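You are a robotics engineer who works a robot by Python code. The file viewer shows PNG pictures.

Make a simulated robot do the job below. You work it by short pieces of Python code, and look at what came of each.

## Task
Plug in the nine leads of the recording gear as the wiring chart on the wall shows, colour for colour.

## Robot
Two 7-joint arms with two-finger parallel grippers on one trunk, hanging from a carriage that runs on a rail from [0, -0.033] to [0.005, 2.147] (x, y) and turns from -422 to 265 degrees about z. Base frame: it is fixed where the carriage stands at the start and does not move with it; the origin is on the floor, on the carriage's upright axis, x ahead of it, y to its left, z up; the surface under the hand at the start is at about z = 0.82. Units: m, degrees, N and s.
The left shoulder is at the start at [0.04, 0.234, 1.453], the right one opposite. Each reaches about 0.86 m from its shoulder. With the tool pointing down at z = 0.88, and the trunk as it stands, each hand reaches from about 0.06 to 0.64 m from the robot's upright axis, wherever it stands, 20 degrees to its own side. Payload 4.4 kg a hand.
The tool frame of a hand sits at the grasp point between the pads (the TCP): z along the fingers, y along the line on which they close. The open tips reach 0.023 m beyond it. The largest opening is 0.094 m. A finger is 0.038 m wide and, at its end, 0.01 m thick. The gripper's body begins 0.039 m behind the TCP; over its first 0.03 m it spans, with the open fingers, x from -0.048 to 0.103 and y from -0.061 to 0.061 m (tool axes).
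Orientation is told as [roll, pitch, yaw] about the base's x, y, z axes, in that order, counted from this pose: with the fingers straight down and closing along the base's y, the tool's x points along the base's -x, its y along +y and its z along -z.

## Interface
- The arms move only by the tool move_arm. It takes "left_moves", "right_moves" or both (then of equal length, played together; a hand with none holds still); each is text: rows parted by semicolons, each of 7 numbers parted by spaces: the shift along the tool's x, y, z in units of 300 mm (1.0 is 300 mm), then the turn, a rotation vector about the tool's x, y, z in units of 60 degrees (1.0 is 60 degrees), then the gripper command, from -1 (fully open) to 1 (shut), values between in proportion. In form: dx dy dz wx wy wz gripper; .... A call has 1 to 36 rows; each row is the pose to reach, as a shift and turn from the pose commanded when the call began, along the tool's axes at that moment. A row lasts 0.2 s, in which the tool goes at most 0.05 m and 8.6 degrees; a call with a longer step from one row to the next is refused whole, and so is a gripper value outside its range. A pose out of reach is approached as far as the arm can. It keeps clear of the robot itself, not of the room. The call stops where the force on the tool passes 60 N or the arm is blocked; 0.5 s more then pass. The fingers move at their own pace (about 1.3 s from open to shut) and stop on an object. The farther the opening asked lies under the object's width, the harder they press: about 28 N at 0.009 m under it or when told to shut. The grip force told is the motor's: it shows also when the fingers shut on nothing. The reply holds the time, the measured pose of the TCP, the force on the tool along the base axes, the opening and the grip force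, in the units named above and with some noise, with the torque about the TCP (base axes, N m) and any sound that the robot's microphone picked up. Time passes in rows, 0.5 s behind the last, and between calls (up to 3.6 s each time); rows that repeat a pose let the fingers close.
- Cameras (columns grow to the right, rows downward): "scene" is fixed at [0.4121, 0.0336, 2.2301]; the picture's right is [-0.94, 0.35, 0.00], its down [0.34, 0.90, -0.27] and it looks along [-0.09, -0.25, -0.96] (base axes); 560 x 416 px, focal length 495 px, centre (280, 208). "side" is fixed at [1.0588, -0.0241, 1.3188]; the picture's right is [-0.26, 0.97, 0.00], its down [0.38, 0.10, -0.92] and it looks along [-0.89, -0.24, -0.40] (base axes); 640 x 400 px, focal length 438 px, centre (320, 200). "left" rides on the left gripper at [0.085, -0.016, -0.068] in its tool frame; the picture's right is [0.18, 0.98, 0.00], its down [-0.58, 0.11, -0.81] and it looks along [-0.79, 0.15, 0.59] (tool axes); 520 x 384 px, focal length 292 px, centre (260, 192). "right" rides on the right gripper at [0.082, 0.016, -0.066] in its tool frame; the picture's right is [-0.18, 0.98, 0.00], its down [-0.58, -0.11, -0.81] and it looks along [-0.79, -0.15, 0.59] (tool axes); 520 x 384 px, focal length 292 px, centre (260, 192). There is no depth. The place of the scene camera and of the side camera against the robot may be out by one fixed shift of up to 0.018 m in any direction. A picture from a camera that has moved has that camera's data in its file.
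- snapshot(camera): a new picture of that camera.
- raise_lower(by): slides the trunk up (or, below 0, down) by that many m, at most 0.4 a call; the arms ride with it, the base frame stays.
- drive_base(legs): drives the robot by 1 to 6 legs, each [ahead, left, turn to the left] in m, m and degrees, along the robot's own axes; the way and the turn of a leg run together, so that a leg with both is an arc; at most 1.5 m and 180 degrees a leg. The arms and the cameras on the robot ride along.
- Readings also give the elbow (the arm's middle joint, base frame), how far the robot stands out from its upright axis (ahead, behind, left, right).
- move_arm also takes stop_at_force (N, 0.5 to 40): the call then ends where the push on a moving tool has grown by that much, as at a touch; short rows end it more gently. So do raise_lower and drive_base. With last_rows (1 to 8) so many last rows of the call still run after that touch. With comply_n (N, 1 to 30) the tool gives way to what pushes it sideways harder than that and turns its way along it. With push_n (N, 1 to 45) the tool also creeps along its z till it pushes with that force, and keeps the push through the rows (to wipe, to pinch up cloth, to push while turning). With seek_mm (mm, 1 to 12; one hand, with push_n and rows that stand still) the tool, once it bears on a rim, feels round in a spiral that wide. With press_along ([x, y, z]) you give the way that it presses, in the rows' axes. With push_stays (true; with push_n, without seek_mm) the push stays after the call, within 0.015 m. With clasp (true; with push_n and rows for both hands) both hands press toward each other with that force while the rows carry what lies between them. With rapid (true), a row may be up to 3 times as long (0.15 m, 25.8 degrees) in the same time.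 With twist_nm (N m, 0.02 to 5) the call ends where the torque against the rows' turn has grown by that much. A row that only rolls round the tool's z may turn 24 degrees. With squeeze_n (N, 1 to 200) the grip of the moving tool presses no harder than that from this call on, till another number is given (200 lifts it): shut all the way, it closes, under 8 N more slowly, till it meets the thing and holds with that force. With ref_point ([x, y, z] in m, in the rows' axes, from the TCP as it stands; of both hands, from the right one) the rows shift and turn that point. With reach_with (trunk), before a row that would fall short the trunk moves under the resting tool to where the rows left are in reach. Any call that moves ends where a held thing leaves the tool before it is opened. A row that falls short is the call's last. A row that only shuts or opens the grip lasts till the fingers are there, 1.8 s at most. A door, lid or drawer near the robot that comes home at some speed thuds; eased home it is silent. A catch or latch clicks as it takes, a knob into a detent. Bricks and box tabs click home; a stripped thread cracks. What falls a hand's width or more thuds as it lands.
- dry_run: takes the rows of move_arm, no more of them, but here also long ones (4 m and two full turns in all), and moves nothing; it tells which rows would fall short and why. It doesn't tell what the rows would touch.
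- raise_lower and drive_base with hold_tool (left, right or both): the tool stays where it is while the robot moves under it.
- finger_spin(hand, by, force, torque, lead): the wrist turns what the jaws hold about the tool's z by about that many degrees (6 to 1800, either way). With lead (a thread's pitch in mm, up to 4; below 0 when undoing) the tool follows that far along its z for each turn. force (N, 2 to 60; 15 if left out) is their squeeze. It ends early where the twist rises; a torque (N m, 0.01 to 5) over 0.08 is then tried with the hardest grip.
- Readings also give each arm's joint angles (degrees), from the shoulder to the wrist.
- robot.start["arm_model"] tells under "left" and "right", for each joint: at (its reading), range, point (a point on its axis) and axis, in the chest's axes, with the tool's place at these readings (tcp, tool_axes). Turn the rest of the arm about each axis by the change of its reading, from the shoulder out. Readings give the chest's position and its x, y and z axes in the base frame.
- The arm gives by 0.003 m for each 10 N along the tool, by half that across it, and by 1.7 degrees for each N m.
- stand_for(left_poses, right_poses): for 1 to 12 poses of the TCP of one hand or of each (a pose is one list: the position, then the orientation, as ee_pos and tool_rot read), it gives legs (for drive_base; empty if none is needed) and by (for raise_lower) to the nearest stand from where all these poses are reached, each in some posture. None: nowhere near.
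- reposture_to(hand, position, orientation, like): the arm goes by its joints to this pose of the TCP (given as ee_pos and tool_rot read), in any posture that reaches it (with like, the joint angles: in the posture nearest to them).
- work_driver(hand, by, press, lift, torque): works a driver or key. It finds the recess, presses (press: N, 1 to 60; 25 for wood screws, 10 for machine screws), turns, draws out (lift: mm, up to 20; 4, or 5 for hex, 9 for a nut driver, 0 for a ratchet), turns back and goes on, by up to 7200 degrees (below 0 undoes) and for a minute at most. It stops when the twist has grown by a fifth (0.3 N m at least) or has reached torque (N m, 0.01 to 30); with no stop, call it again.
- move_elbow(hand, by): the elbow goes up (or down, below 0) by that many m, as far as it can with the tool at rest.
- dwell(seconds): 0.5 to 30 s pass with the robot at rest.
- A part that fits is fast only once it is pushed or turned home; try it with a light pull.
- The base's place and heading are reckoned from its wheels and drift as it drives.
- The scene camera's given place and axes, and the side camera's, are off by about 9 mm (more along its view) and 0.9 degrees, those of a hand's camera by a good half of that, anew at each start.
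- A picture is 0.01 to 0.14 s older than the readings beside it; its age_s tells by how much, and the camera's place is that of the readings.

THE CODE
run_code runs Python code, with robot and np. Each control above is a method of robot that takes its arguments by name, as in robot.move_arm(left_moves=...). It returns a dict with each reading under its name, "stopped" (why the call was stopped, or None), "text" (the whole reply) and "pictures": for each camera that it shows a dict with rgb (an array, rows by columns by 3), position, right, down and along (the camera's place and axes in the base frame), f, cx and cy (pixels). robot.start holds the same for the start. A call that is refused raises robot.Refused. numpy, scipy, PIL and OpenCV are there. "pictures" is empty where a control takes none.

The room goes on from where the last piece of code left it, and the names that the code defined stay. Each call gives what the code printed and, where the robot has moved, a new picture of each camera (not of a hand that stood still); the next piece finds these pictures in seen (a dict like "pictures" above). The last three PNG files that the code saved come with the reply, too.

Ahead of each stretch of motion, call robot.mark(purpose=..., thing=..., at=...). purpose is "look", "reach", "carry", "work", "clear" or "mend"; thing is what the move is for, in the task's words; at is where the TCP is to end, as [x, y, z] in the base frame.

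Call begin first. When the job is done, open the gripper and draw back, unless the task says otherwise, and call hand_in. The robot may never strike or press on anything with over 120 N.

Request:
begin()

```text
The code runs in /workdir/runs/start0.
time_s: 0.0
left_ee_pos: [0.4435, -0.0645, 1.1629]
left_tool_rot: [0.0, 0.0, 0.0]
left_wrist_force: [0.0, -0.3, 0.5]
left_moment: [0.02, -0.03, -0.03]
left_grip_width: 0.0938
left_finger_force: 0.1
left_joint angles: [46.6, 1.3, -58.9, 95.5, 44.1, -115.2, 70.8]
left_elbow: [0.3217, 0.2153, 1.2054]
right_ee_pos: [0.2607, -0.365, 1.1021]
right_tool_rot: [0.0, 0.0, 0.1]
right_wrist_force: [-0.8, -0.3, 0.9]
right_moment: [-0.01, -0.03, -0.01]
right_grip_width: 0.0941
right_finger_force: 0.0
right_joint angles: [-20.1, 33.5, 11.2, 136.9, 39.1, -114.2, 18.7]
right_elbow: [-0.0341, -0.4443, 1.1517]
trunk travel left (down, up): [-0.59, 0.18]
robot x, y, heading: [-0.0037, -0.0008, 0.1]
stands out: [0.493, 0.106, 0.305, 0.524]
chest position: [-0.0, -0.0013, 1.4528]
chest axes: [[1.0, 0.0, 0.0], [0.0, 1.0, 0.0], [0.0, 0.0, 1.0]]
at 0 s; pictures: scene, right, left, side
```

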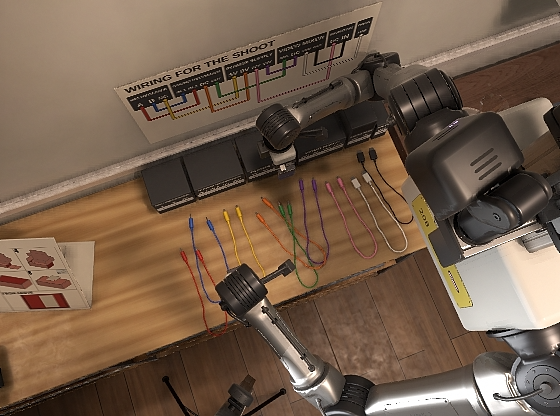

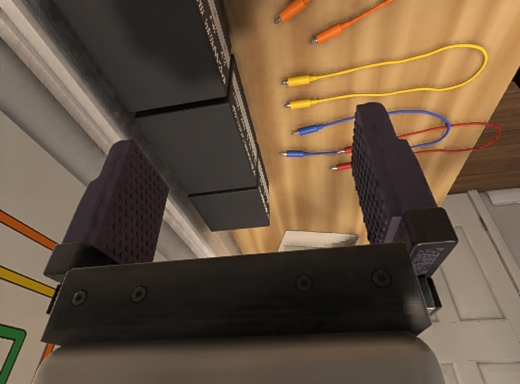

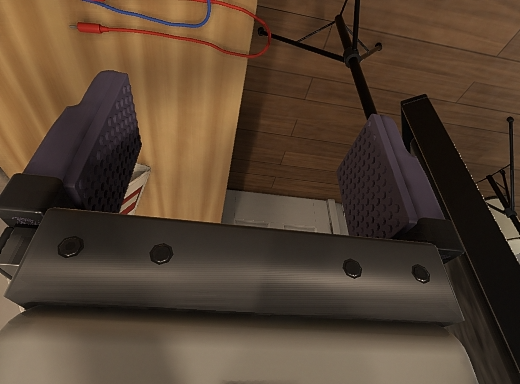

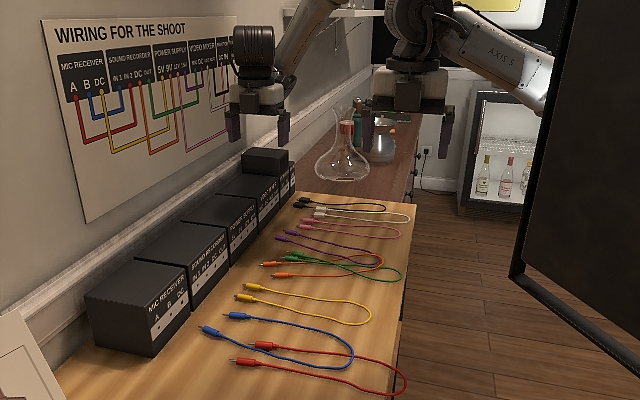

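```python
from PIL import Image
import json
st=robot.start
print({k:v for k,v in st.items() if k not in('pictures','text')})
for k,p in st['pictures'].items():
    print(k,{a:(np.round(b,4).tolist() if a!='rgb' else b.shape) for a,b in p.items()})
def up(p,name,box=None,s=3):
    im=Image.fromarray(p['rgb'] if isinstance(p,dict) else p)
    if box: im=im.crop(box)
    im=im.resize((int(im.width*s),int(im.height*s)),Image.LANCZOS); im.save(name)
P0=st['pictures']
up(P0['scene'],'a.png',(100,0,440,350),4)
up(P0['side'],'b.png',(40,0,260,230),6)
up(P0['side'],'c.png',(70,130,430,400),4)
import os; print(os.getcwd(), os.listdir('.'))
```

```text
{'stopped': None, 'time_s': 0.0, 'left_ee_pos': [0.4435, -0.0645, 1.1629], 'left_tool_rot': [0.0, 0.0, 0.0], 'left_wrist_force': [0.0, -0.3, 0.5], 'left_moment': [0.02, -0.03, -0.03], 'left_grip_width': 0.0938, 'left_finger_force': 0.1, 'left_joint angles': [46.6, 1.3, -58.9, 95.5, 44.1, -115.2, 70.8], 'left_elbow': [0.3217, 0.2153, 1.2054], 'right_ee_pos': [0.2607, -0.365, 1.1021], 'right_tool_rot': [0.0, 0.0, 0.1], 'right_wrist_force': [-0.8, -0.3, 0.9], 'right_moment': [-0.01, -0.03, -0.01], 'right_grip_width': 0.0941, 'right_finger_force': 0.0, 'right_joint angles': [-20.1, 33.5, 11.2, 136.9, 39.1, -114.2, 18.7], 'right_elbow': [-0.0341, -0.4443, 1.1517], 'trunk travel left (down, up)': [-0.59, 0.18], 'robot x, y, heading': [-0.0037, -0.0008, 0.1], 'stands out': [0.493, 0.106, 0.305, 0.524], 'chest position': [-0.0, -0.0013, 1.4528], 'chest axes': [[1.0, 0.0, 0.0], [0.0, 1.0, 0.0], [0.0, 0.0, 1.0]], 'arm_model': {'left': {'at': [46.57, 1.28, -58.94, 95.45, 44.11, -115.17, 70.78], 'range': [[-66.0, 170.0], [-23.0, 147.0], [-147.0, 147.0], [2.0, 144.0], [-164.0, 164.0], [-115.0, 115.0], [-172.0, 172.0]], 'point': [[0.04, 0.1614, 0.0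], [0.04, 0.2343, 0.0], [0.1216, 0.2369, -0.0772], [0.3234, 0.216, -0.2461], [0.3782, 0.1251, -0.2221], [0.4441, -0.0641, -0.128], [0.4441, -0.0641, -0.183]], 'axis': [[0.0, -1.0, 0.0], [0.6875, 0.0, 0.7262], [-0.726, -0.0224, 0.6873], [-0.5805, -0.5159, -0.63], [-0.298, 0.8546, -0.4252], [-0.9442, -0.3293, 0.0], [0.0, -0.0001, 1.0]], 'slides': [False, False, False, False, False, False, False], 'tcp': [0.4441, -0.0641, -0.29], 'tool_axes': [[-1.0, 0.0, 0.0], [0.0, 1.0, 0.0001], [0.0, 0.0001, -1.0]]}, 'right': {'at': [-20.12, 33.49, 11.16, 136.94, 39.08, -114.22, 18.74], 'range': [[-66.0, 170.0], [-23.0, 147.0], [-147.0, 147.0], [2.0, 144.0], [-164.0, 164.0], [-115.0, 115.0], [-172.0, 172.0]], 'point': [[0.04, -0.1614, 0.0], [0.04, -0.2344, 0.0], [0.0078, -0.2963, -0.088], [-0.0375, -0.446, -0.3007], [0.0682, -0.431, -0.2801], [0.2594, -0.3662, -0.1893], [0.2594, -0.3662, -0.2443]], 'axis': [[0.0, -1.0, 0.0], [-0.939, 0.0, 0.344], [-0.2869, -0.5518, -0.7831], [0.0044, -0.8182, 0.5749], [0.8637, 0.2929, 0.4102], [0.3212, -0.947, -0.0001], [-0.0002, 0.0001, -1.0]], 'slides': [False, False, False, False, False, False, False], 'tcp': [0.2594, -0.3662, -0.3513], 'tool_axes': [[-1.0, 0.0001, 0.0002], [0.0001, 1.0, 0.0001], [-0.0002, 0.0001, -1.0]]}}}
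scene {'position': [0.4121, 0.0336, 2.2301], 'right': [-0.9353, 0.3539, 0.0], 'down': [0.3411, 0.9014, -0.2668], 'along': [-0.0944, -0.2495, -0.9638], 'f': 495.2, 'cx': 280.0, 'cy': 208.0, 'age_s': 0.041, 'rgb': (416, 560, 3)}
right {'position': [0.1765, -0.3499, 1.1679], 'right': [0.184, 0.9829, -0.0006], 'down': [0.5819, -0.1085, 0.806], 'along': [0.7921, -0.1486, -0.5919], 'f': 292.3, 'cx': 260.0, 'cy': 192.0, 'age_s': 0.026, 'rgb': (384, 520, 3)}
left {'position': [0.3589, -0.0795, 1.2303], 'right': [-0.1834, 0.983, -0.0007], 'down': [0.5812, 0.109, 0.8064], 'along': [0.7928, 0.1475, -0.5913], 'f': 292.3, 'cx': 260.0, 'cy': 192.0, 'age_s': 0.023, 'rgb': (384, 520, 3)}
side {'position': [1.0588, -0.0241, 1.3188], 'right': [-0.2564, 0.9666, 0.0], 'down': [0.3832, 0.1016, -0.918], 'along': [-0.8874, -0.2353, -0.3965], 'f': 438.4, 'cx': 320.0, 'cy': 200.0, 'age_s': 0.036, 'rgb': (400, 640, 3)}
/workdir/runs/start0 ['now.json', '.link', '.new', 'a.png', '.mark', 'c.png', '.shown', 'printed.txt', 'pics', 'b.png']
at 0 s; pictures: a.png, b.png, c.png
```

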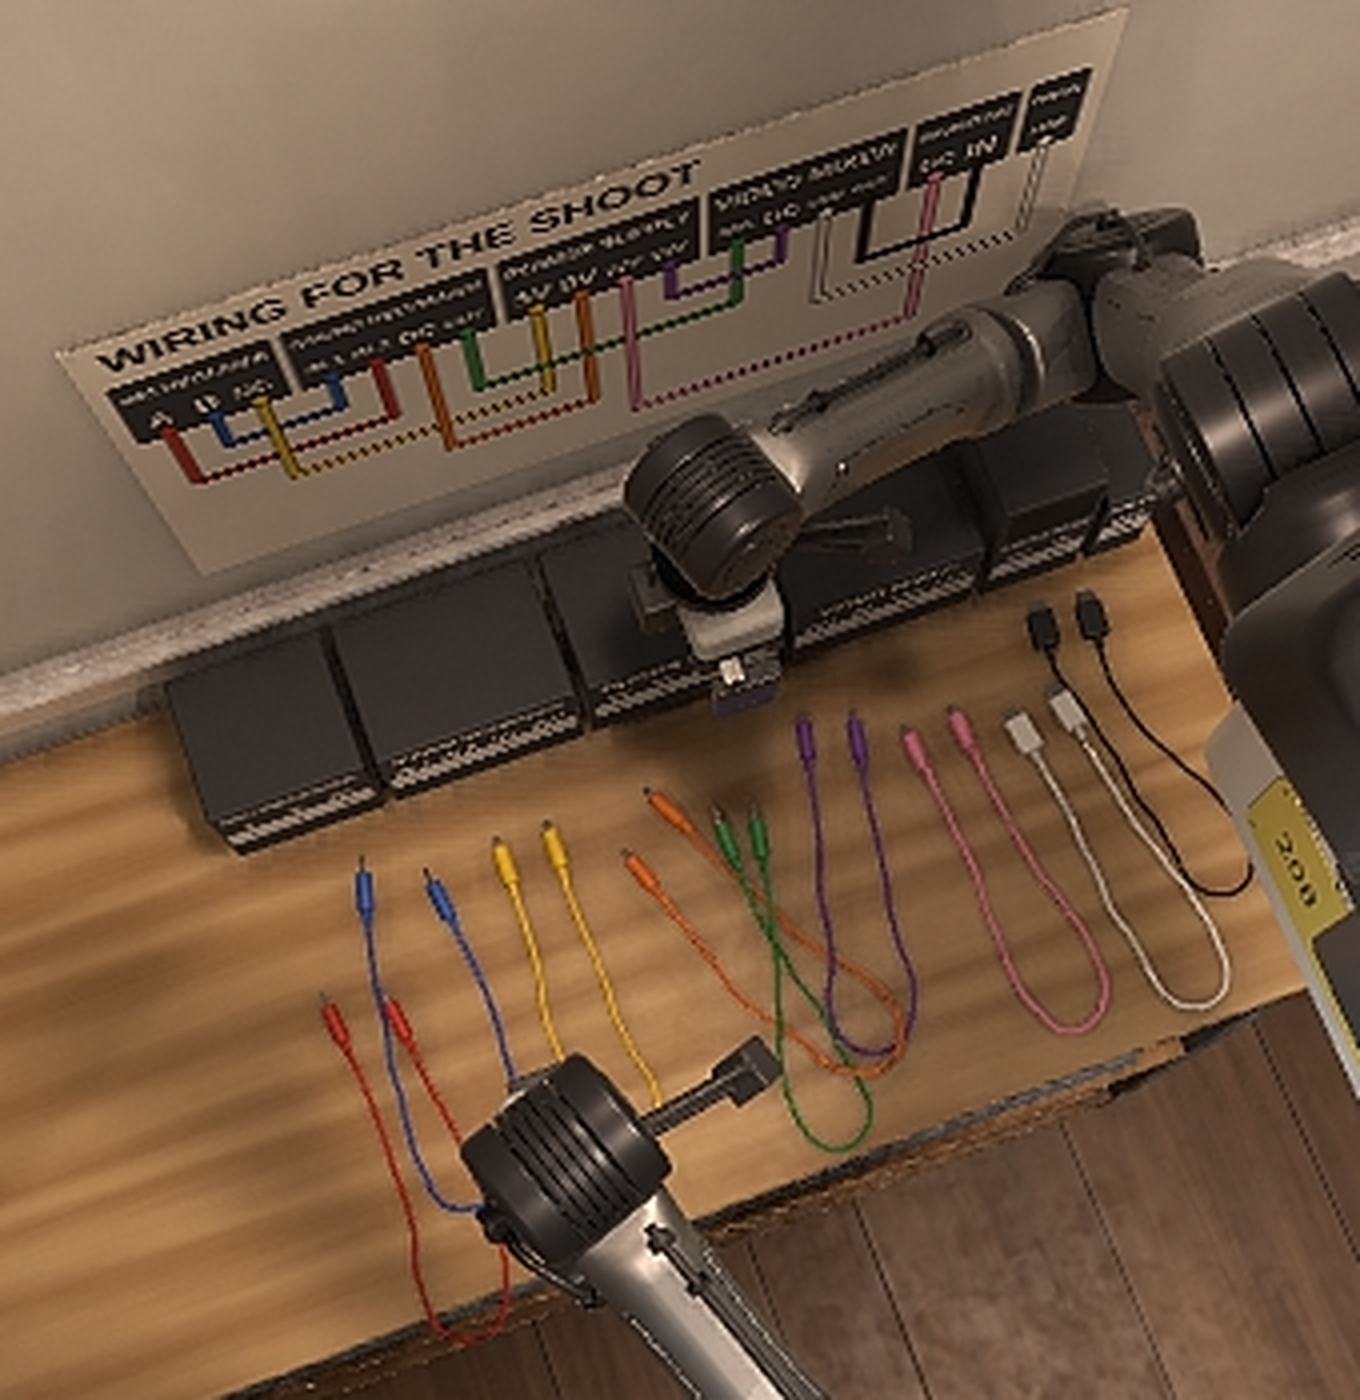

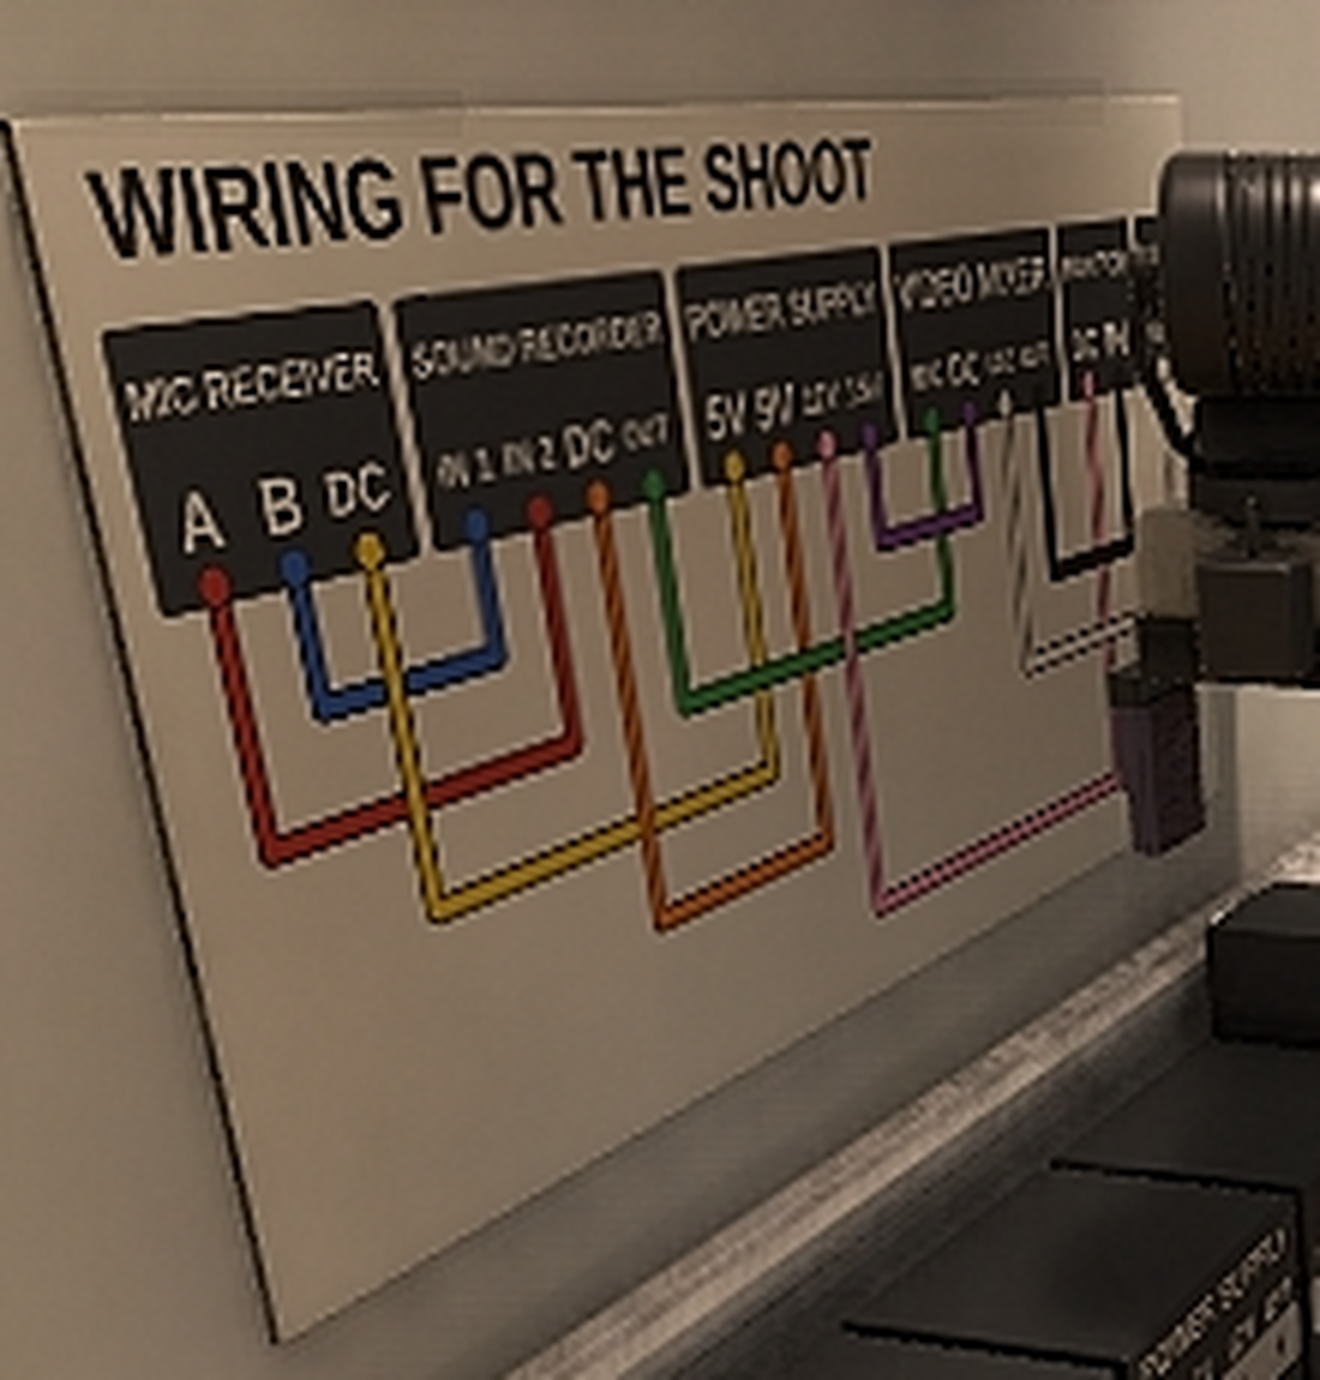

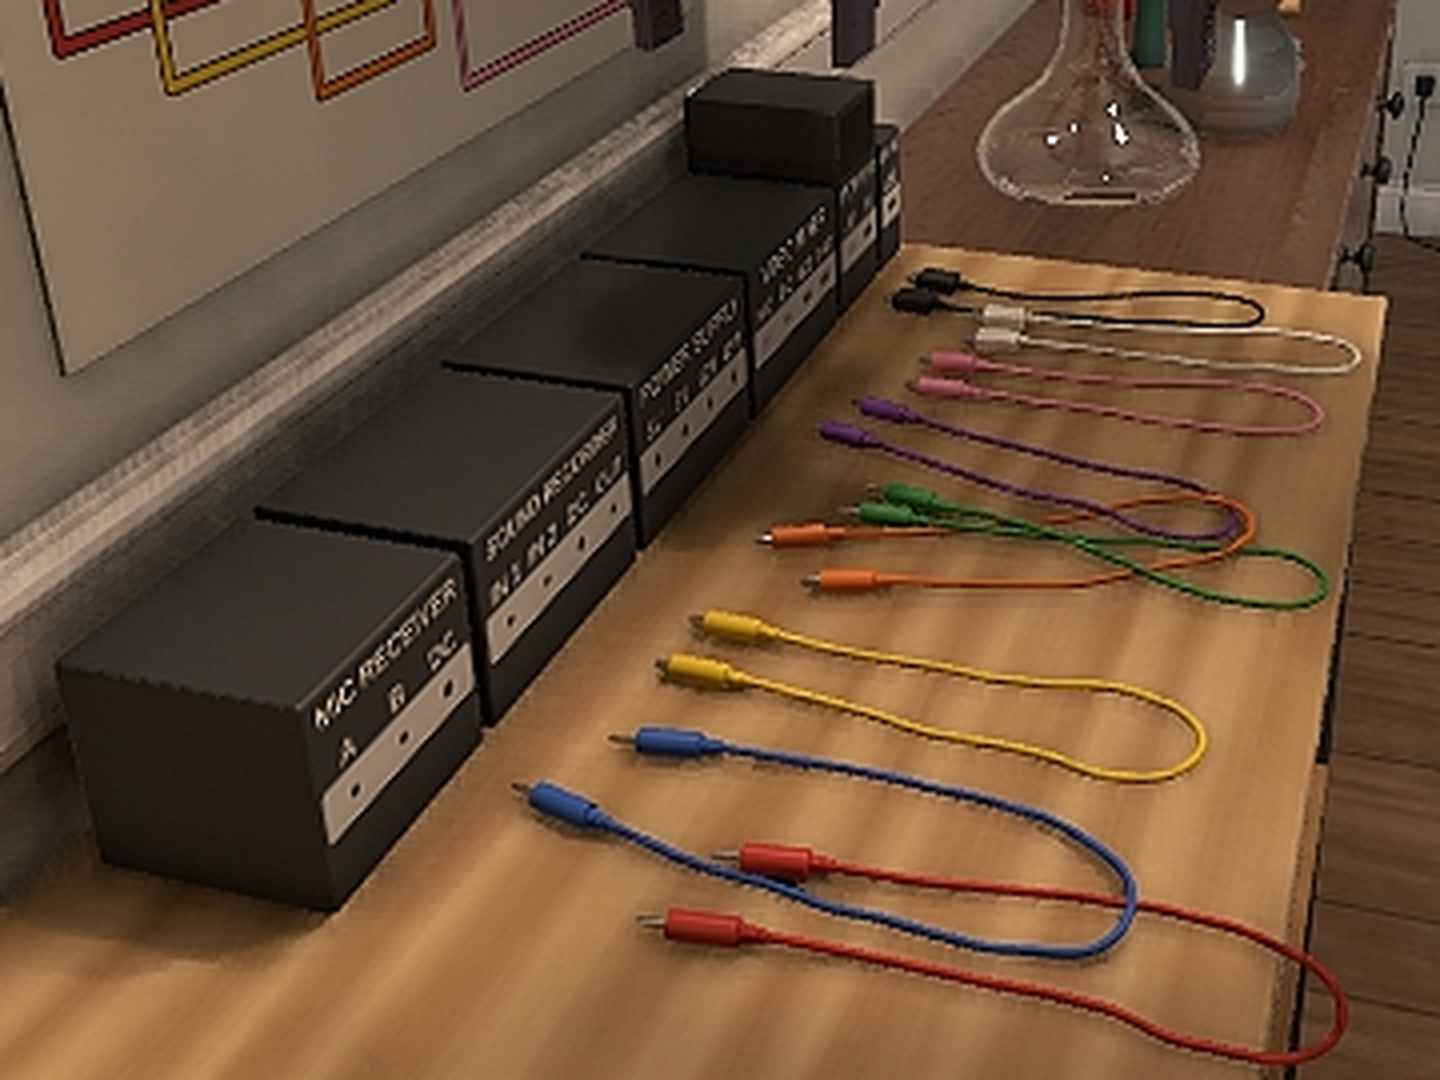

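```python
import cv2, time
from scipy.spatial.transform import Rotation as Rot
def snap(cam,n=1):
    ps=[robot.snapshot(camera=cam)['pictures'][cam] for i in range(n)]
    p=dict(ps[0]); p['rgb']=np.clip(np.mean([q['rgb'].astype(float) for q in ps],0)+.5,0,255).astype(np.uint8)
    for k in ('position','right','down','along'): p[k]=np.mean([q[k] for q in ps],0)
    return p
r=robot.snapshot(camera='side'); print(r.keys()); print(r['text'])
S0={c:snap(c,6) for c in ('scene','side','left','right')}
def ray(p,u,v):
    d=np.array(p['along'])+np.array(p['right'])*(u-p['cx'])/p['f']+np.array(p['down'])*(v-p['cy'])/p['f']
    return np.array(p['position']),d/np.linalg.norm(d)
def hit(p,u,v,ax,val):
    o,d=ray(p,u,v); return o+d*(val-o[ax])/d[ax]
def proj(p,X):
    d=np.array(X)-np.array(p['position']); z=d@np.array(p['along'])
    return np.stack([p['cx']+p['f']*(d@np.array(p['right']))/z,p['cy']+p['f']*(d@np.array(p['down']))/z],-1)
def tri(obs):
    A=np.zeros((3,3));b=np.zeros(3)
    for p,u,v in obs:
        o,d=ray(p,u,v);M=np.eye(3)-np.outer(d,d);A+=M;b+=M@o
    X=np.linalg.solve(A,b)
    return X,[np.round(proj(p,X)-[u,v],1).tolist() for p,u,v in obs]
from PIL import ImageDraw
def zoom(p,name,box=None,s=4,pts=(),grid=10,gam=1.0):
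    a=p['rgb'] if isinstance(p,dict) else p
    if gam!=1: a=(255*(a/255.)**gam).astype(np.uint8)
    if box is None: box=(0,0,a.shape[1],a.shape[0])
    box=tuple(int(b) for b in box)
    im=Image.fromarray(a).crop(box); im=im.resize((int(im.width*s),int(im.height*s)),Image.BICUBIC)
    d=ImageDraw.Draw(im)
    if grid:
        for x in range((box[0]//grid+1)*grid,box[2],grid):
            d.line([((x-box[0])*s,0),((x-box[0])*s,6)],fill=(0,255,255)); 
            if (x//grid)%2==0: d.text(((x-box[0])*s+2,6),str(x),fill=(0,255,255))
        for y in range((box[1]//grid+1)*grid,box[3],grid):
            d.line([(0,(y-box[1])*s),(6,(y-box[1])*s)],fill=(0,255,255))
            if (y//grid)%2==0: d.text((8,(y-box[1])*s-4),str(y),fill=(0,255,255))
    for q in pts:
        x,y=(q[0]-box[0])*s,(q[1]-box[1])*s
        d.line([(x-5,y),(x+5,y)],fill=(0,255,0)); d.line([(x,y-5),(x,y+5)],fill=(0,255,0))
    if name: im.save(name)
    return im
zoom(S0['side'],'a.png',(130,140,330,380),6,gam=.7)
zoom(S0['scene'],'b.png',(130,90,420,300),5,gam=.7)
zoom(S0['right'],'c.png',(150,0,520,270),4,gam=.7)
```

```text
dict_keys(['stopped', 'text', 'taken', 'pictures'])
taken
at 0 s; pictures: a.png, b.png, c.png
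```

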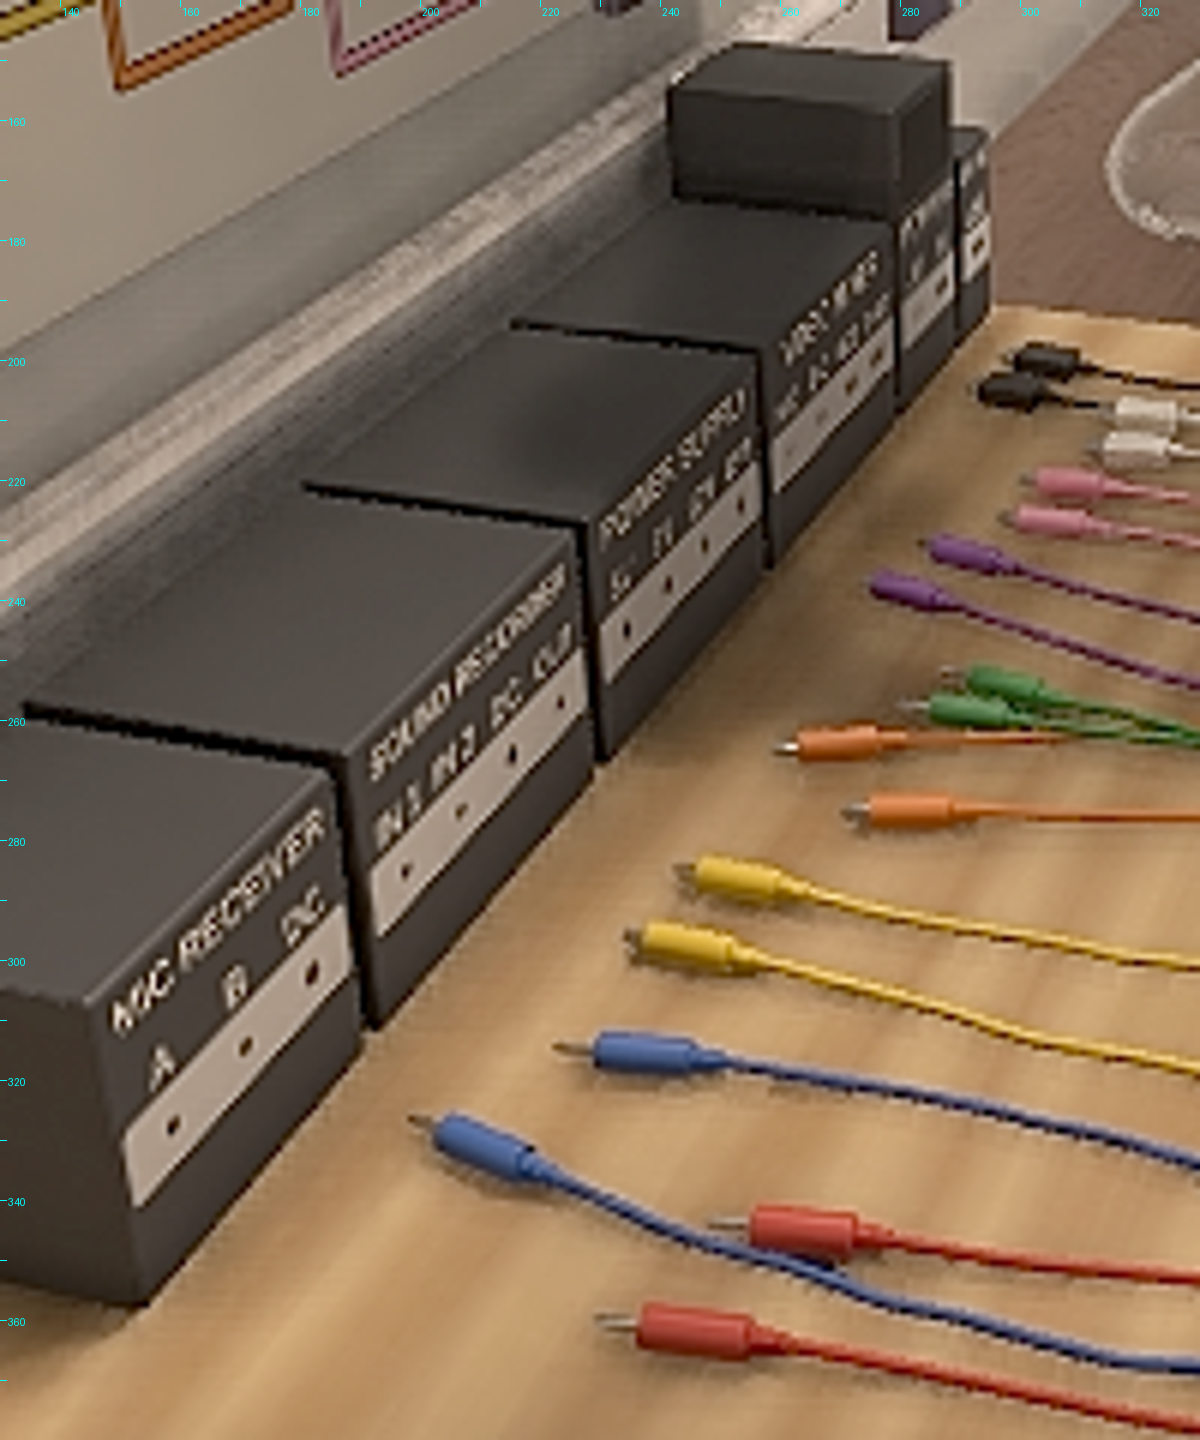

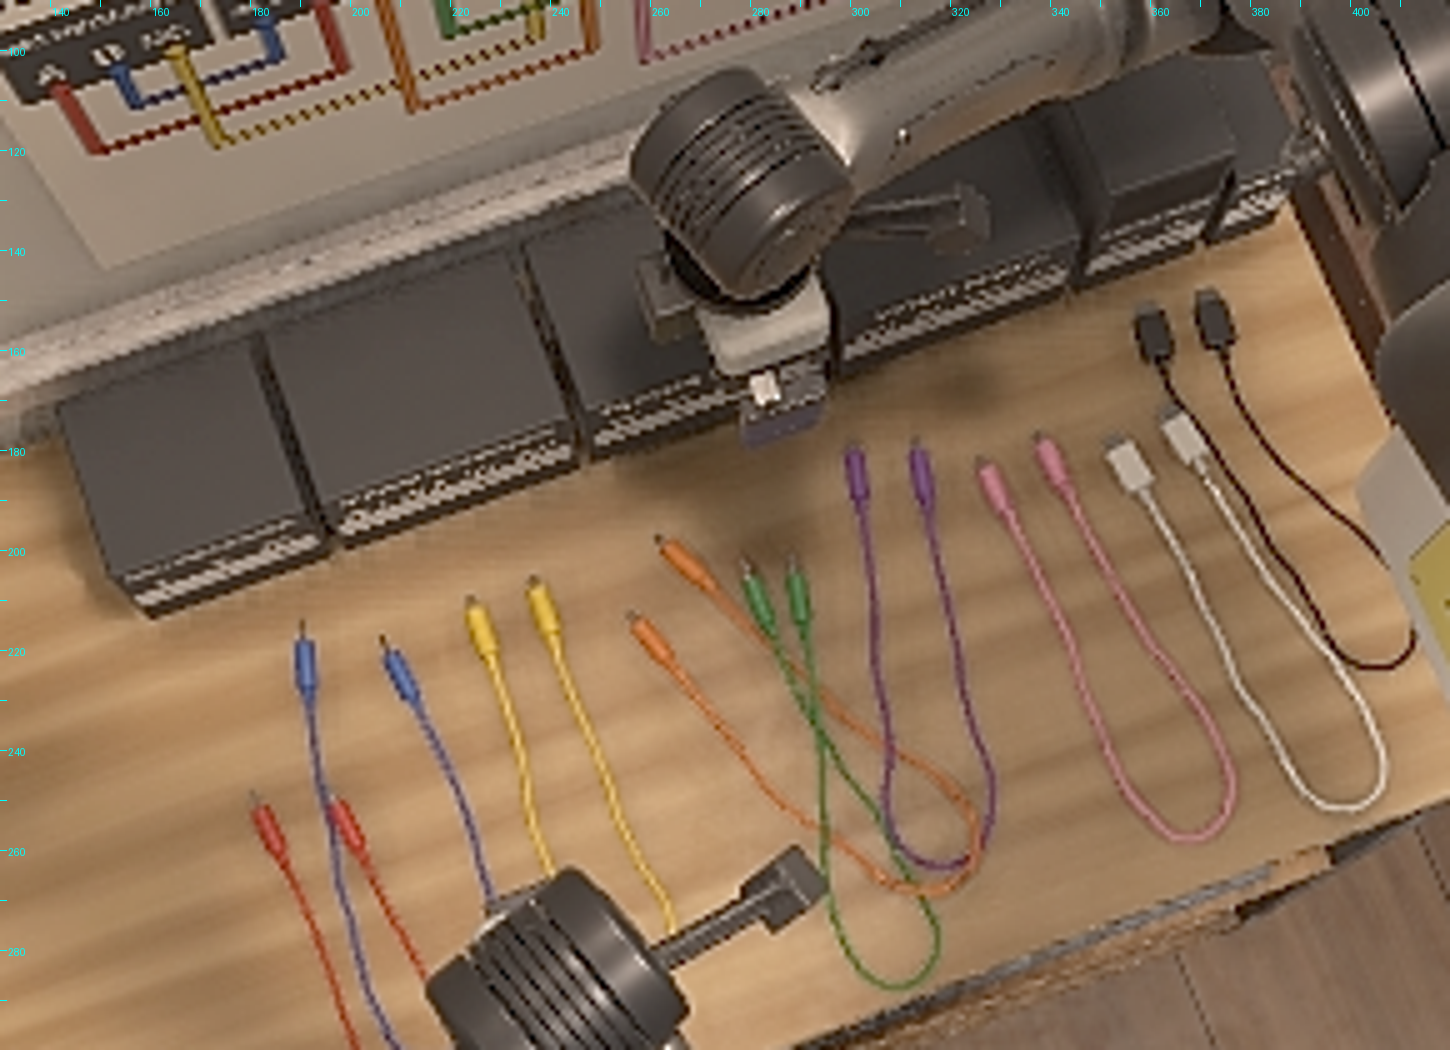

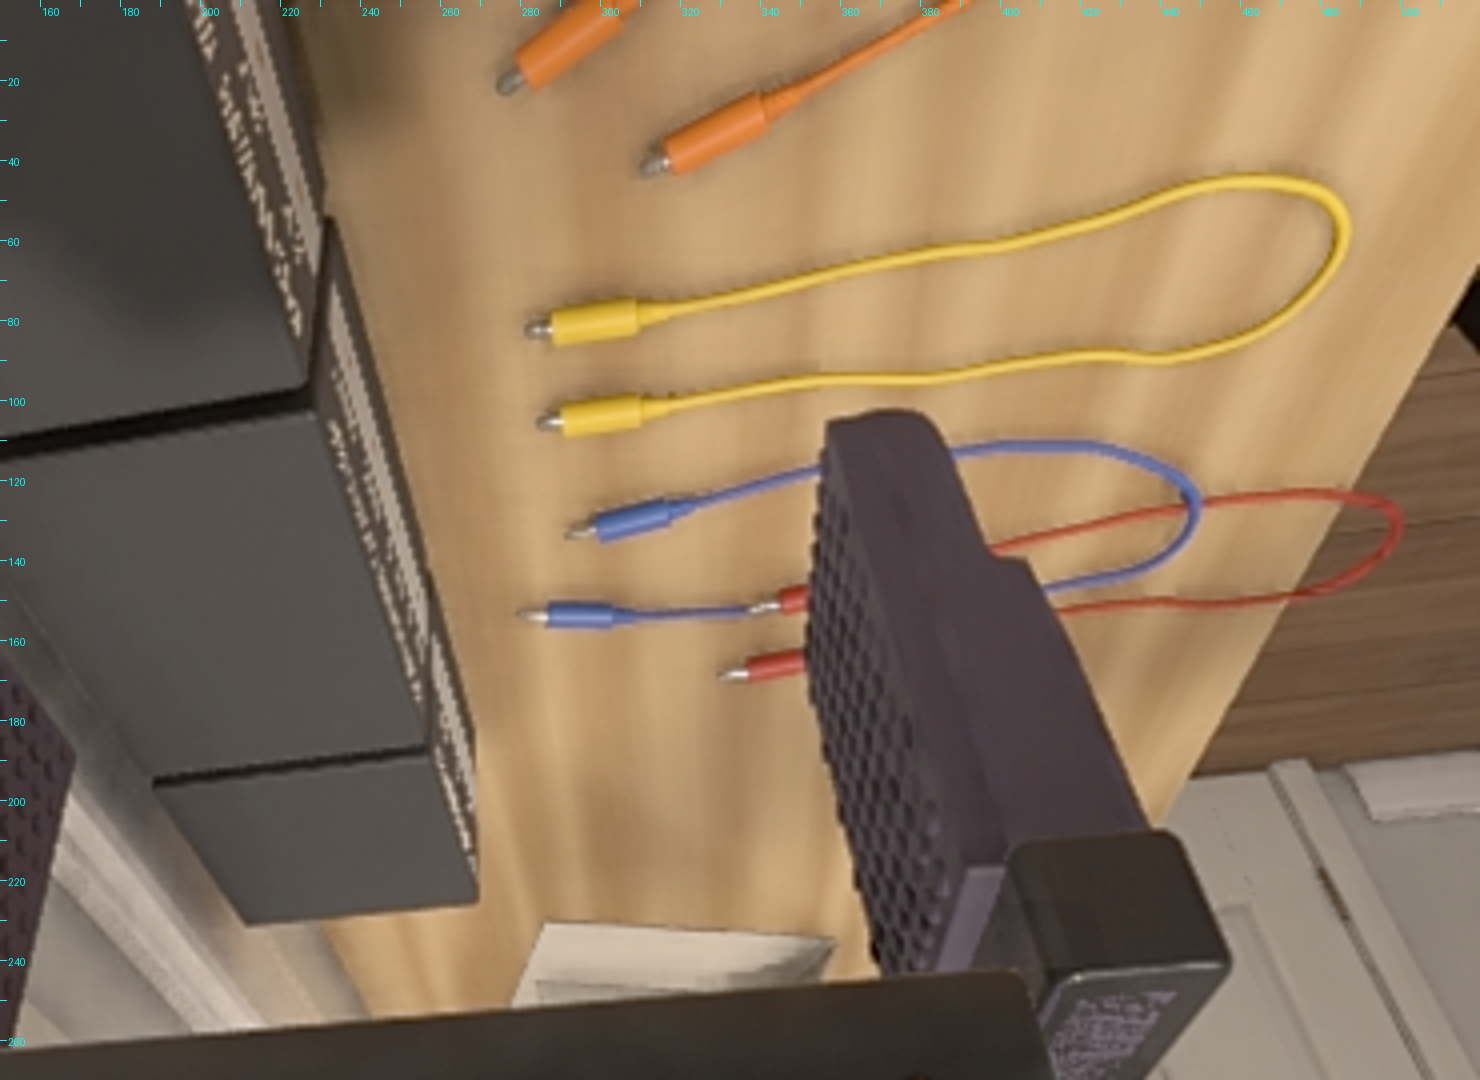

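```python
np.set_printoptions(precision=4,suppress=True,linewidth=160)
PL={'red1':((246.0,361.3),(184.0,256.0),None),'red2':((264,345),(199.8,254.6),None),
'blue1':((210.5,331.3),(191,222.8),(295.2,153.7)),'blue2':((237.5,315.5),(210,224.8),(308.2,130.2)),
'yellow1':((244.3,297.5),(226.4,215.6),(300.5,103.7)),'yellow2':((253,286.7),(238.8,211.6),(298.5,80.2)),
'orange1':((282,275),(260.2,217.6),(329,33)),'orange2':((269.7,263.8),(267,202.2),None),
'green1':((291.7,258.7),(281.6,209.4),None),'green2':((297.5,254),(289.4,209.2),None),
'purple1':((280.8,238.2),(301.4,184.8),None),'purple2':((290.8,232.3),(314.4,184.8),None),
'pink1':((305,226.8),(329,187.6),None),'pink2':((308.3,220.5),(340.4,182.6),None),
'white1':((319.2,214.8),(356.2,183.2),None),'white2':((321.2,208.8),(367.2,177.2),None),
'black1':((298.8,205),(360.8,157.4),None),'black2':((304.2,199.8),(373,154.6),None)}
for k,(a,b,c) in PL.items():
    X,e=tri([(S0['side'],*a),(S0['scene'],*b)])
    print(k,X,e, hit(S0['scene'],*b,2,.826),hit(S0['side'],*a,2,.826), hit(S0['right'],*c,2,.826) if c else '')
print('corners')
for a,b in [((154.3,357.5),(160.3,213.7)),((144.5,307.3),(151.8,205.3)),((192.5,311.5),(198.5,200)),((187,265.5),(192.5,191.5)),((230.5,267),(247.8,182)),((258,235),(297,165.5)),((279.5,208.5),(345.5,148)),((295.5,191),(387,131))]:
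    print(tri([(S0['side'],*a),(S0['scene'],*b)]),hit(S0['side'],*a,2,.82),hit(S0['scene'],*b,2,.82))
```

```text
red1 [ 0.58  -0.283  0.819] [[-7.7, -1.7], [2.4, 3.6]] [ 0.5823 -0.2938  0.826 ] [ 0.5869 -0.2664  0.826 ] 
red2 [ 0.5367 -0.2707  0.8171] [[-7.6, -1.7], [2.3, 3.8]] [ 0.5387 -0.2816  0.826 ] [ 0.5464 -0.253   0.826 ] 
blue1 [ 0.5301 -0.3702  0.818 ] [[-7.0, -1.4], [2.5, 3.3]] [ 0.5333 -0.3799  0.826 ] [ 0.5387 -0.3517  0.826 ] [ 0.5382 -0.3578  0.826 ]
blue2 [ 0.4803 -0.3437  0.8191] [[-7.0, -1.5], [2.5, 3.6]] [ 0.4834 -0.3546  0.826 ] [ 0.4889 -0.3255  0.826 ] [ 0.4901 -0.3336  0.826 ]
yellow1 [ 0.4266 -0.3537  0.8185] [[-6.3, -1.4], [2.4, 3.4]] [ 0.4296 -0.3638  0.826 ] [ 0.437  -0.3355  0.826 ] [ 0.4391 -0.3416  0.826 ]
yellow2 [ 0.3885 -0.3521  0.8181] [[-6.1, -1.4], [2.4, 3.5]] [ 0.3916 -0.3624  0.826 ] [ 0.4003 -0.3335  0.826 ] [ 0.402  -0.3414  0.826 ]
orange1 [ 0.3362 -0.3108  0.8199] [[-6.4, -1.5], [2.4, 4.0]] [ 0.3391 -0.3231  0.826 ] [ 0.3469 -0.2927  0.826 ] [ 0.3487 -0.3026  0.826 ]
orange2 [ 0.3011 -0.3497  0.8193] [[-5.5, -1.3], [2.2, 3.5]] [ 0.3042 -0.3601  0.826 ] [ 0.313  -0.3322  0.826 ] 
green1 [ 0.2688 -0.312   0.8195] [[-6.0, -1.4], [2.4, 4.0]] [ 0.2717 -0.3242  0.826 ] [ 0.2813 -0.2936  0.826 ] 
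green2 [ 0.2473 -0.3048  0.8202] [[-5.7, -1.3], [2.3, 3.9]] [ 0.25   -0.3167  0.826 ] [ 0.259  -0.2875  0.826 ] 
purple1 [ 0.1865 -0.3644  0.82  ] [[-4.7, -1.1], [2.1, 3.3]] [ 0.1895 -0.3744  0.826 ] [ 0.1993 -0.3477  0.826 ] 
purple2 [ 0.1502 -0.351   0.8194] [[-4.5, -1.0], [2.0, 3.3]] [ 0.1533 -0.3607  0.826 ] [ 0.1647 -0.3343  0.826 ] 
pink1 [ 0.1129 -0.3265  0.8197] [[-4.7, -1.1], [2.1, 3.5]] [ 0.1159 -0.3372  0.826 ] [ 0.1277 -0.3095  0.826 ] 
pink2 [ 0.075  -0.3289  0.8192] [[-4.6, -1.1], [2.1, 3.6]] [ 0.0781 -0.3397  0.826 ] [ 0.0914 -0.3116  0.826 ] 
white1 [ 0.0313 -0.311   0.8177] [[-4.4, -1.0], [2.0, 3.5]] [ 0.0348 -0.3212  0.826 ] [ 0.0513 -0.2934  0.826 ] 
white2 [-0.007  -0.3161  0.8181] [[-4.4, -1.0], [2.1, 3.7]] [-0.0034 -0.327   0.826 ] [ 0.0132 -0.298   0.826 ] 
black1 [-0.0142 -0.3822  0.8188] [[-4.0, -0.9], [2.0, 3.3]] [-0.0105 -0.392   0.826 ] [ 0.0046 -0.3642  0.826 ] 
black2 [-0.0522 -0.3775  0.8193] [[-3.8, -0.9], [2.0, 3.2]] [-0.0487 -0.3872  0.826 ] [-0.034  -0.3603  0.826 ] 
corners
(array([ 0.6057, -0.43  ,  0.8139]), [[-7.8, -1.3], [2.8, 3.1]]) [ 0.6105 -0.4115  0.82  ] [ 0.6099 -0.4399  0.82  ]
(array([ 0.6066, -0.4289,  0.9123]), [[-8.0, -1.5], [3.0, 3.1]]) [ 0.504  -0.5038  0.82  ] [ 0.6258 -0.4734  0.82  ]
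(array([ 0.4875, -0.4294,  0.816 ]), [[-6.6, -1.3], [2.6, 3.2]]) [ 0.4924 -0.4125  0.82  ] [ 0.4915 -0.4401  0.82  ]
(array([ 0.4896, -0.4256,  0.916 ]), [[-6.8, -1.5], [2.8, 3.2]]) [ 0.3556 -0.5039  0.82  ] [ 0.5    -0.4715  0.82  ]
(array([ 0.3319, -0.4287,  0.8175]), [[-6.1, -1.4], [2.6, 3.6]]) [ 0.3373 -0.4117  0.82  ] [ 0.3357 -0.4412  0.82  ]
(array([ 0.1752, -0.4281,  0.8143]), [[-4.6, -1.1], [2.2, 3.2]]) [ 0.1876 -0.4105  0.82  ] [ 0.1786 -0.438   0.82  ]
(array([ 0.0164, -0.4284,  0.816 ]), [[-3.9, -0.9], [2.0, 3.1]]) [ 0.0279 -0.4125  0.82  ] [ 0.0193 -0.4386  0.82  ]
(array([-0.1268, -0.4319,  0.8129]), [[-4.8, -1.2], [2.6, 4.2]]) [-0.1047 -0.409   0.82  ] [-0.1223 -0.4452  0.82  ]
at 0 s; pictures: none, as the robot has not moved
```

```python
zoom(S0['right'],'a.png',(30,90,460,300),3.4,gam=.6)
zoom(S0['left'],'b.png',(0,60,470,280),3.2,gam=.6)
zoom(S0['side'],'c.png',(215,0,470,160),5.5,gam=.6)
sk=[(173,1126),(246,1046),(312,973),(406,872),(461,811),(512,754),(561,702),(626,629),(668,585),(705,544),(740,507),(790,453),(822,418),(851,385),(877,355),(915,313),(941,286),(978,246)]
for u,v in sk: print(hit(S0['side'],130+u/6,140+v/6,1,-0.4118))
for u,v in [(893,110),(948,62),(745,42),(668,95),(85,1003),(893,225),(988,130)]: print('top',hit(S0['side'],130+u/6,140+v/6,1,-0.4118))
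```

```text
[ 0.5878 -0.4118  0.8601]
[ 0.5535 -0.4118  0.86  ]
[ 0.5197 -0.4118  0.86  ]
[ 0.4666 -0.4118  0.8592]
[ 0.4321 -0.4118  0.8593]
[ 0.3977 -0.4118  0.8596]
[ 0.3624 -0.4118  0.8589]
[ 0.311  -0.4118  0.8593]
[ 0.2752 -0.4118  0.8584]
[ 0.2413 -0.4118  0.8585]
[ 0.2075 -0.4118  0.8578]
[ 0.1553 -0.4118  0.8573]
[ 0.1193 -0.4118  0.8571]
[ 0.0847 -0.4118  0.8574]
[ 0.052  -0.4118  0.858 ]
[ 0.0013 -0.4118  0.858 ]
[-0.0357 -0.4118  0.8571]
[-0.092  -0.4118  0.8566]
top [ 0.0198 -0.4118  0.9617]
top [-0.0554 -0.4118  0.9615]
top [ 0.1751 -0.4118  1.0369]
top [ 0.2445 -0.4118  1.0375]
top [ 0.611  -0.4118  0.9163]
top [ 0.0254 -0.4118  0.9099]
top [-0.112  -0.4118  0.9102]
at 0 s; pictures: a.png, b.png, c.png
```

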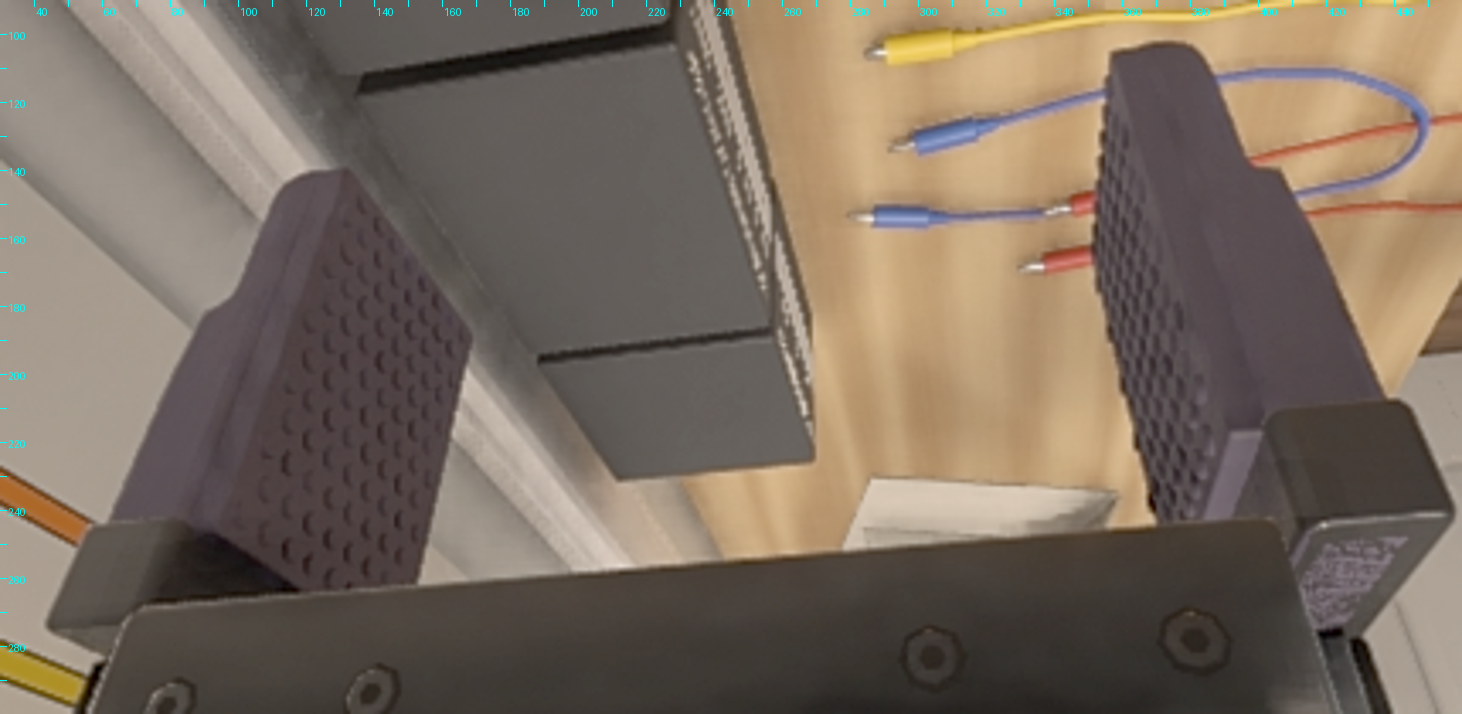

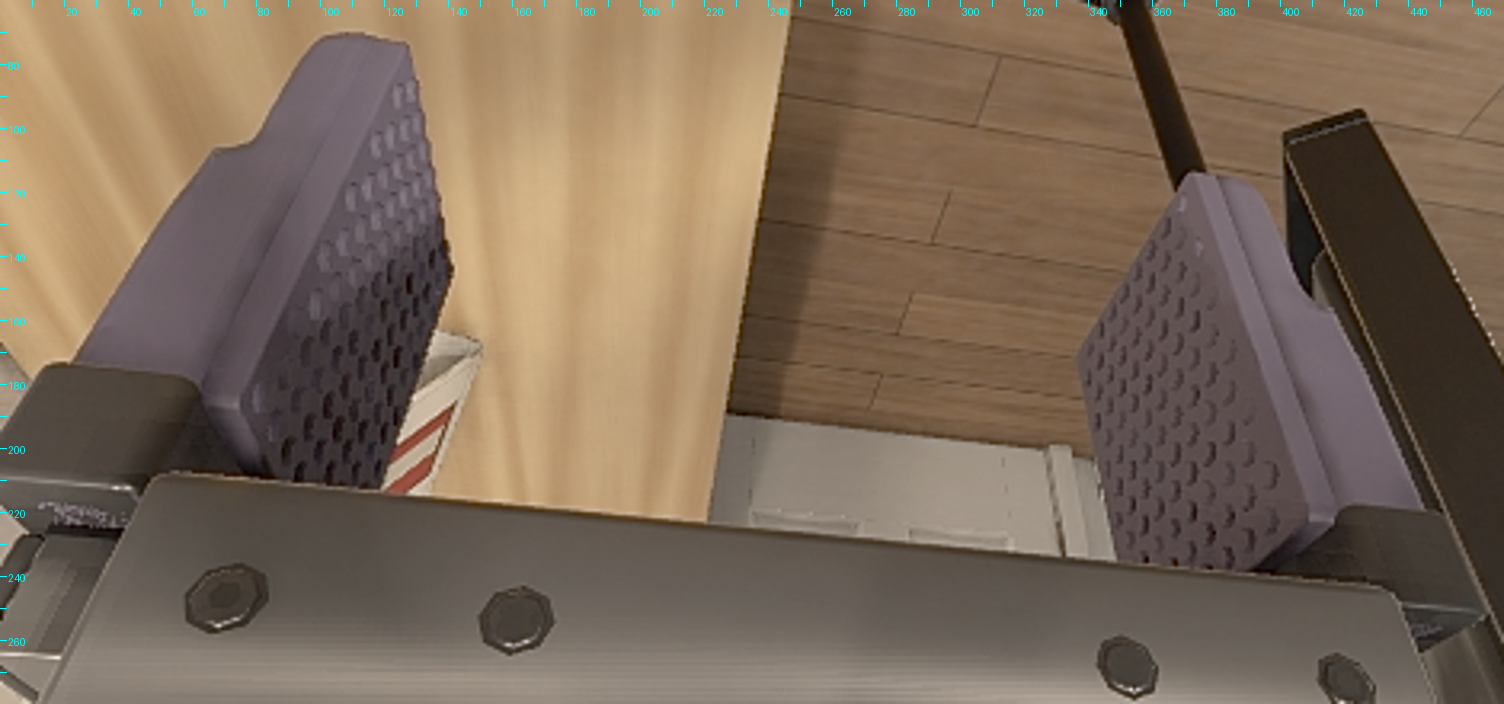

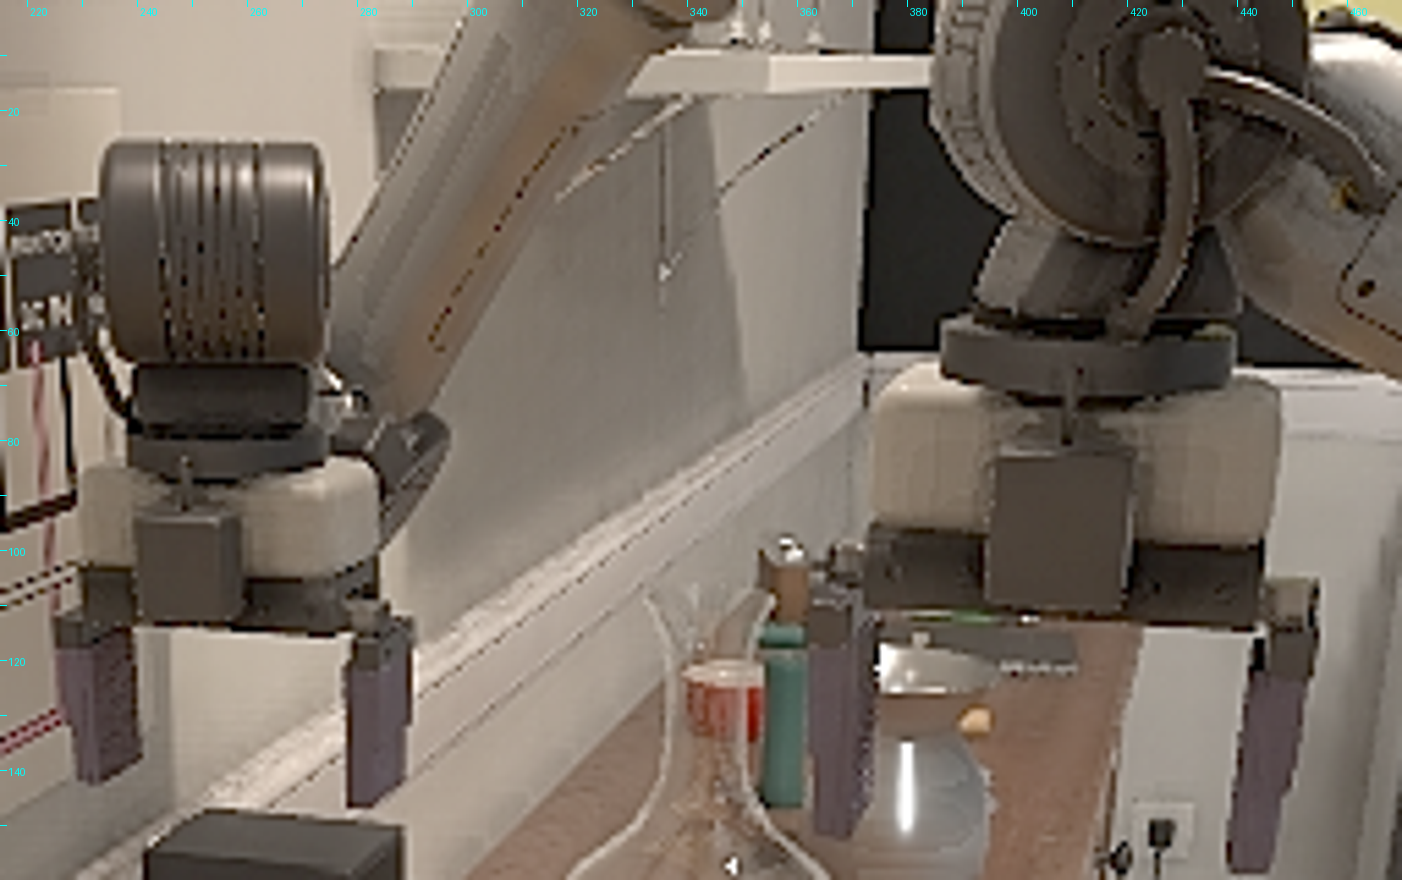

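```python
zoom(S0['scene'],'a.png',(100,260,400,416),4.5,gam=.6)
zoom(S0['side'],'b.png',(280,0,640,400),3.4,gam=.55)
zoom(S0['left'],'c.png',(220,0,520,384),3.4,gam=.55)
print(tri([(S0['side'],41,20),(S0['scene'],113.5,88)]))
print(tri([(S0['side'],86,224),(S0['scene'],151,144)]))
print(tri([(S0['side'],510,280),(S0['left'],410,97)]))
print(hit(S0['side'],342,172,2,.80))
```

```text
(array([ 0.5454, -0.5561,  1.3122]), [[-8.5, -3.9], [4.5, 2.8]])
(array([ 0.5454, -0.561 ,  1.0055]), [[-6.4, -1.5], [2.9, 2.4]])
(array([0.5059, 0.0972, 0.9837]), [[0.8, -0.3], [-1.2, -0.4]])
[-0.3611 -0.3209  0.8   ]
at 0 s; pictures: a.png, b.png, c.png
```

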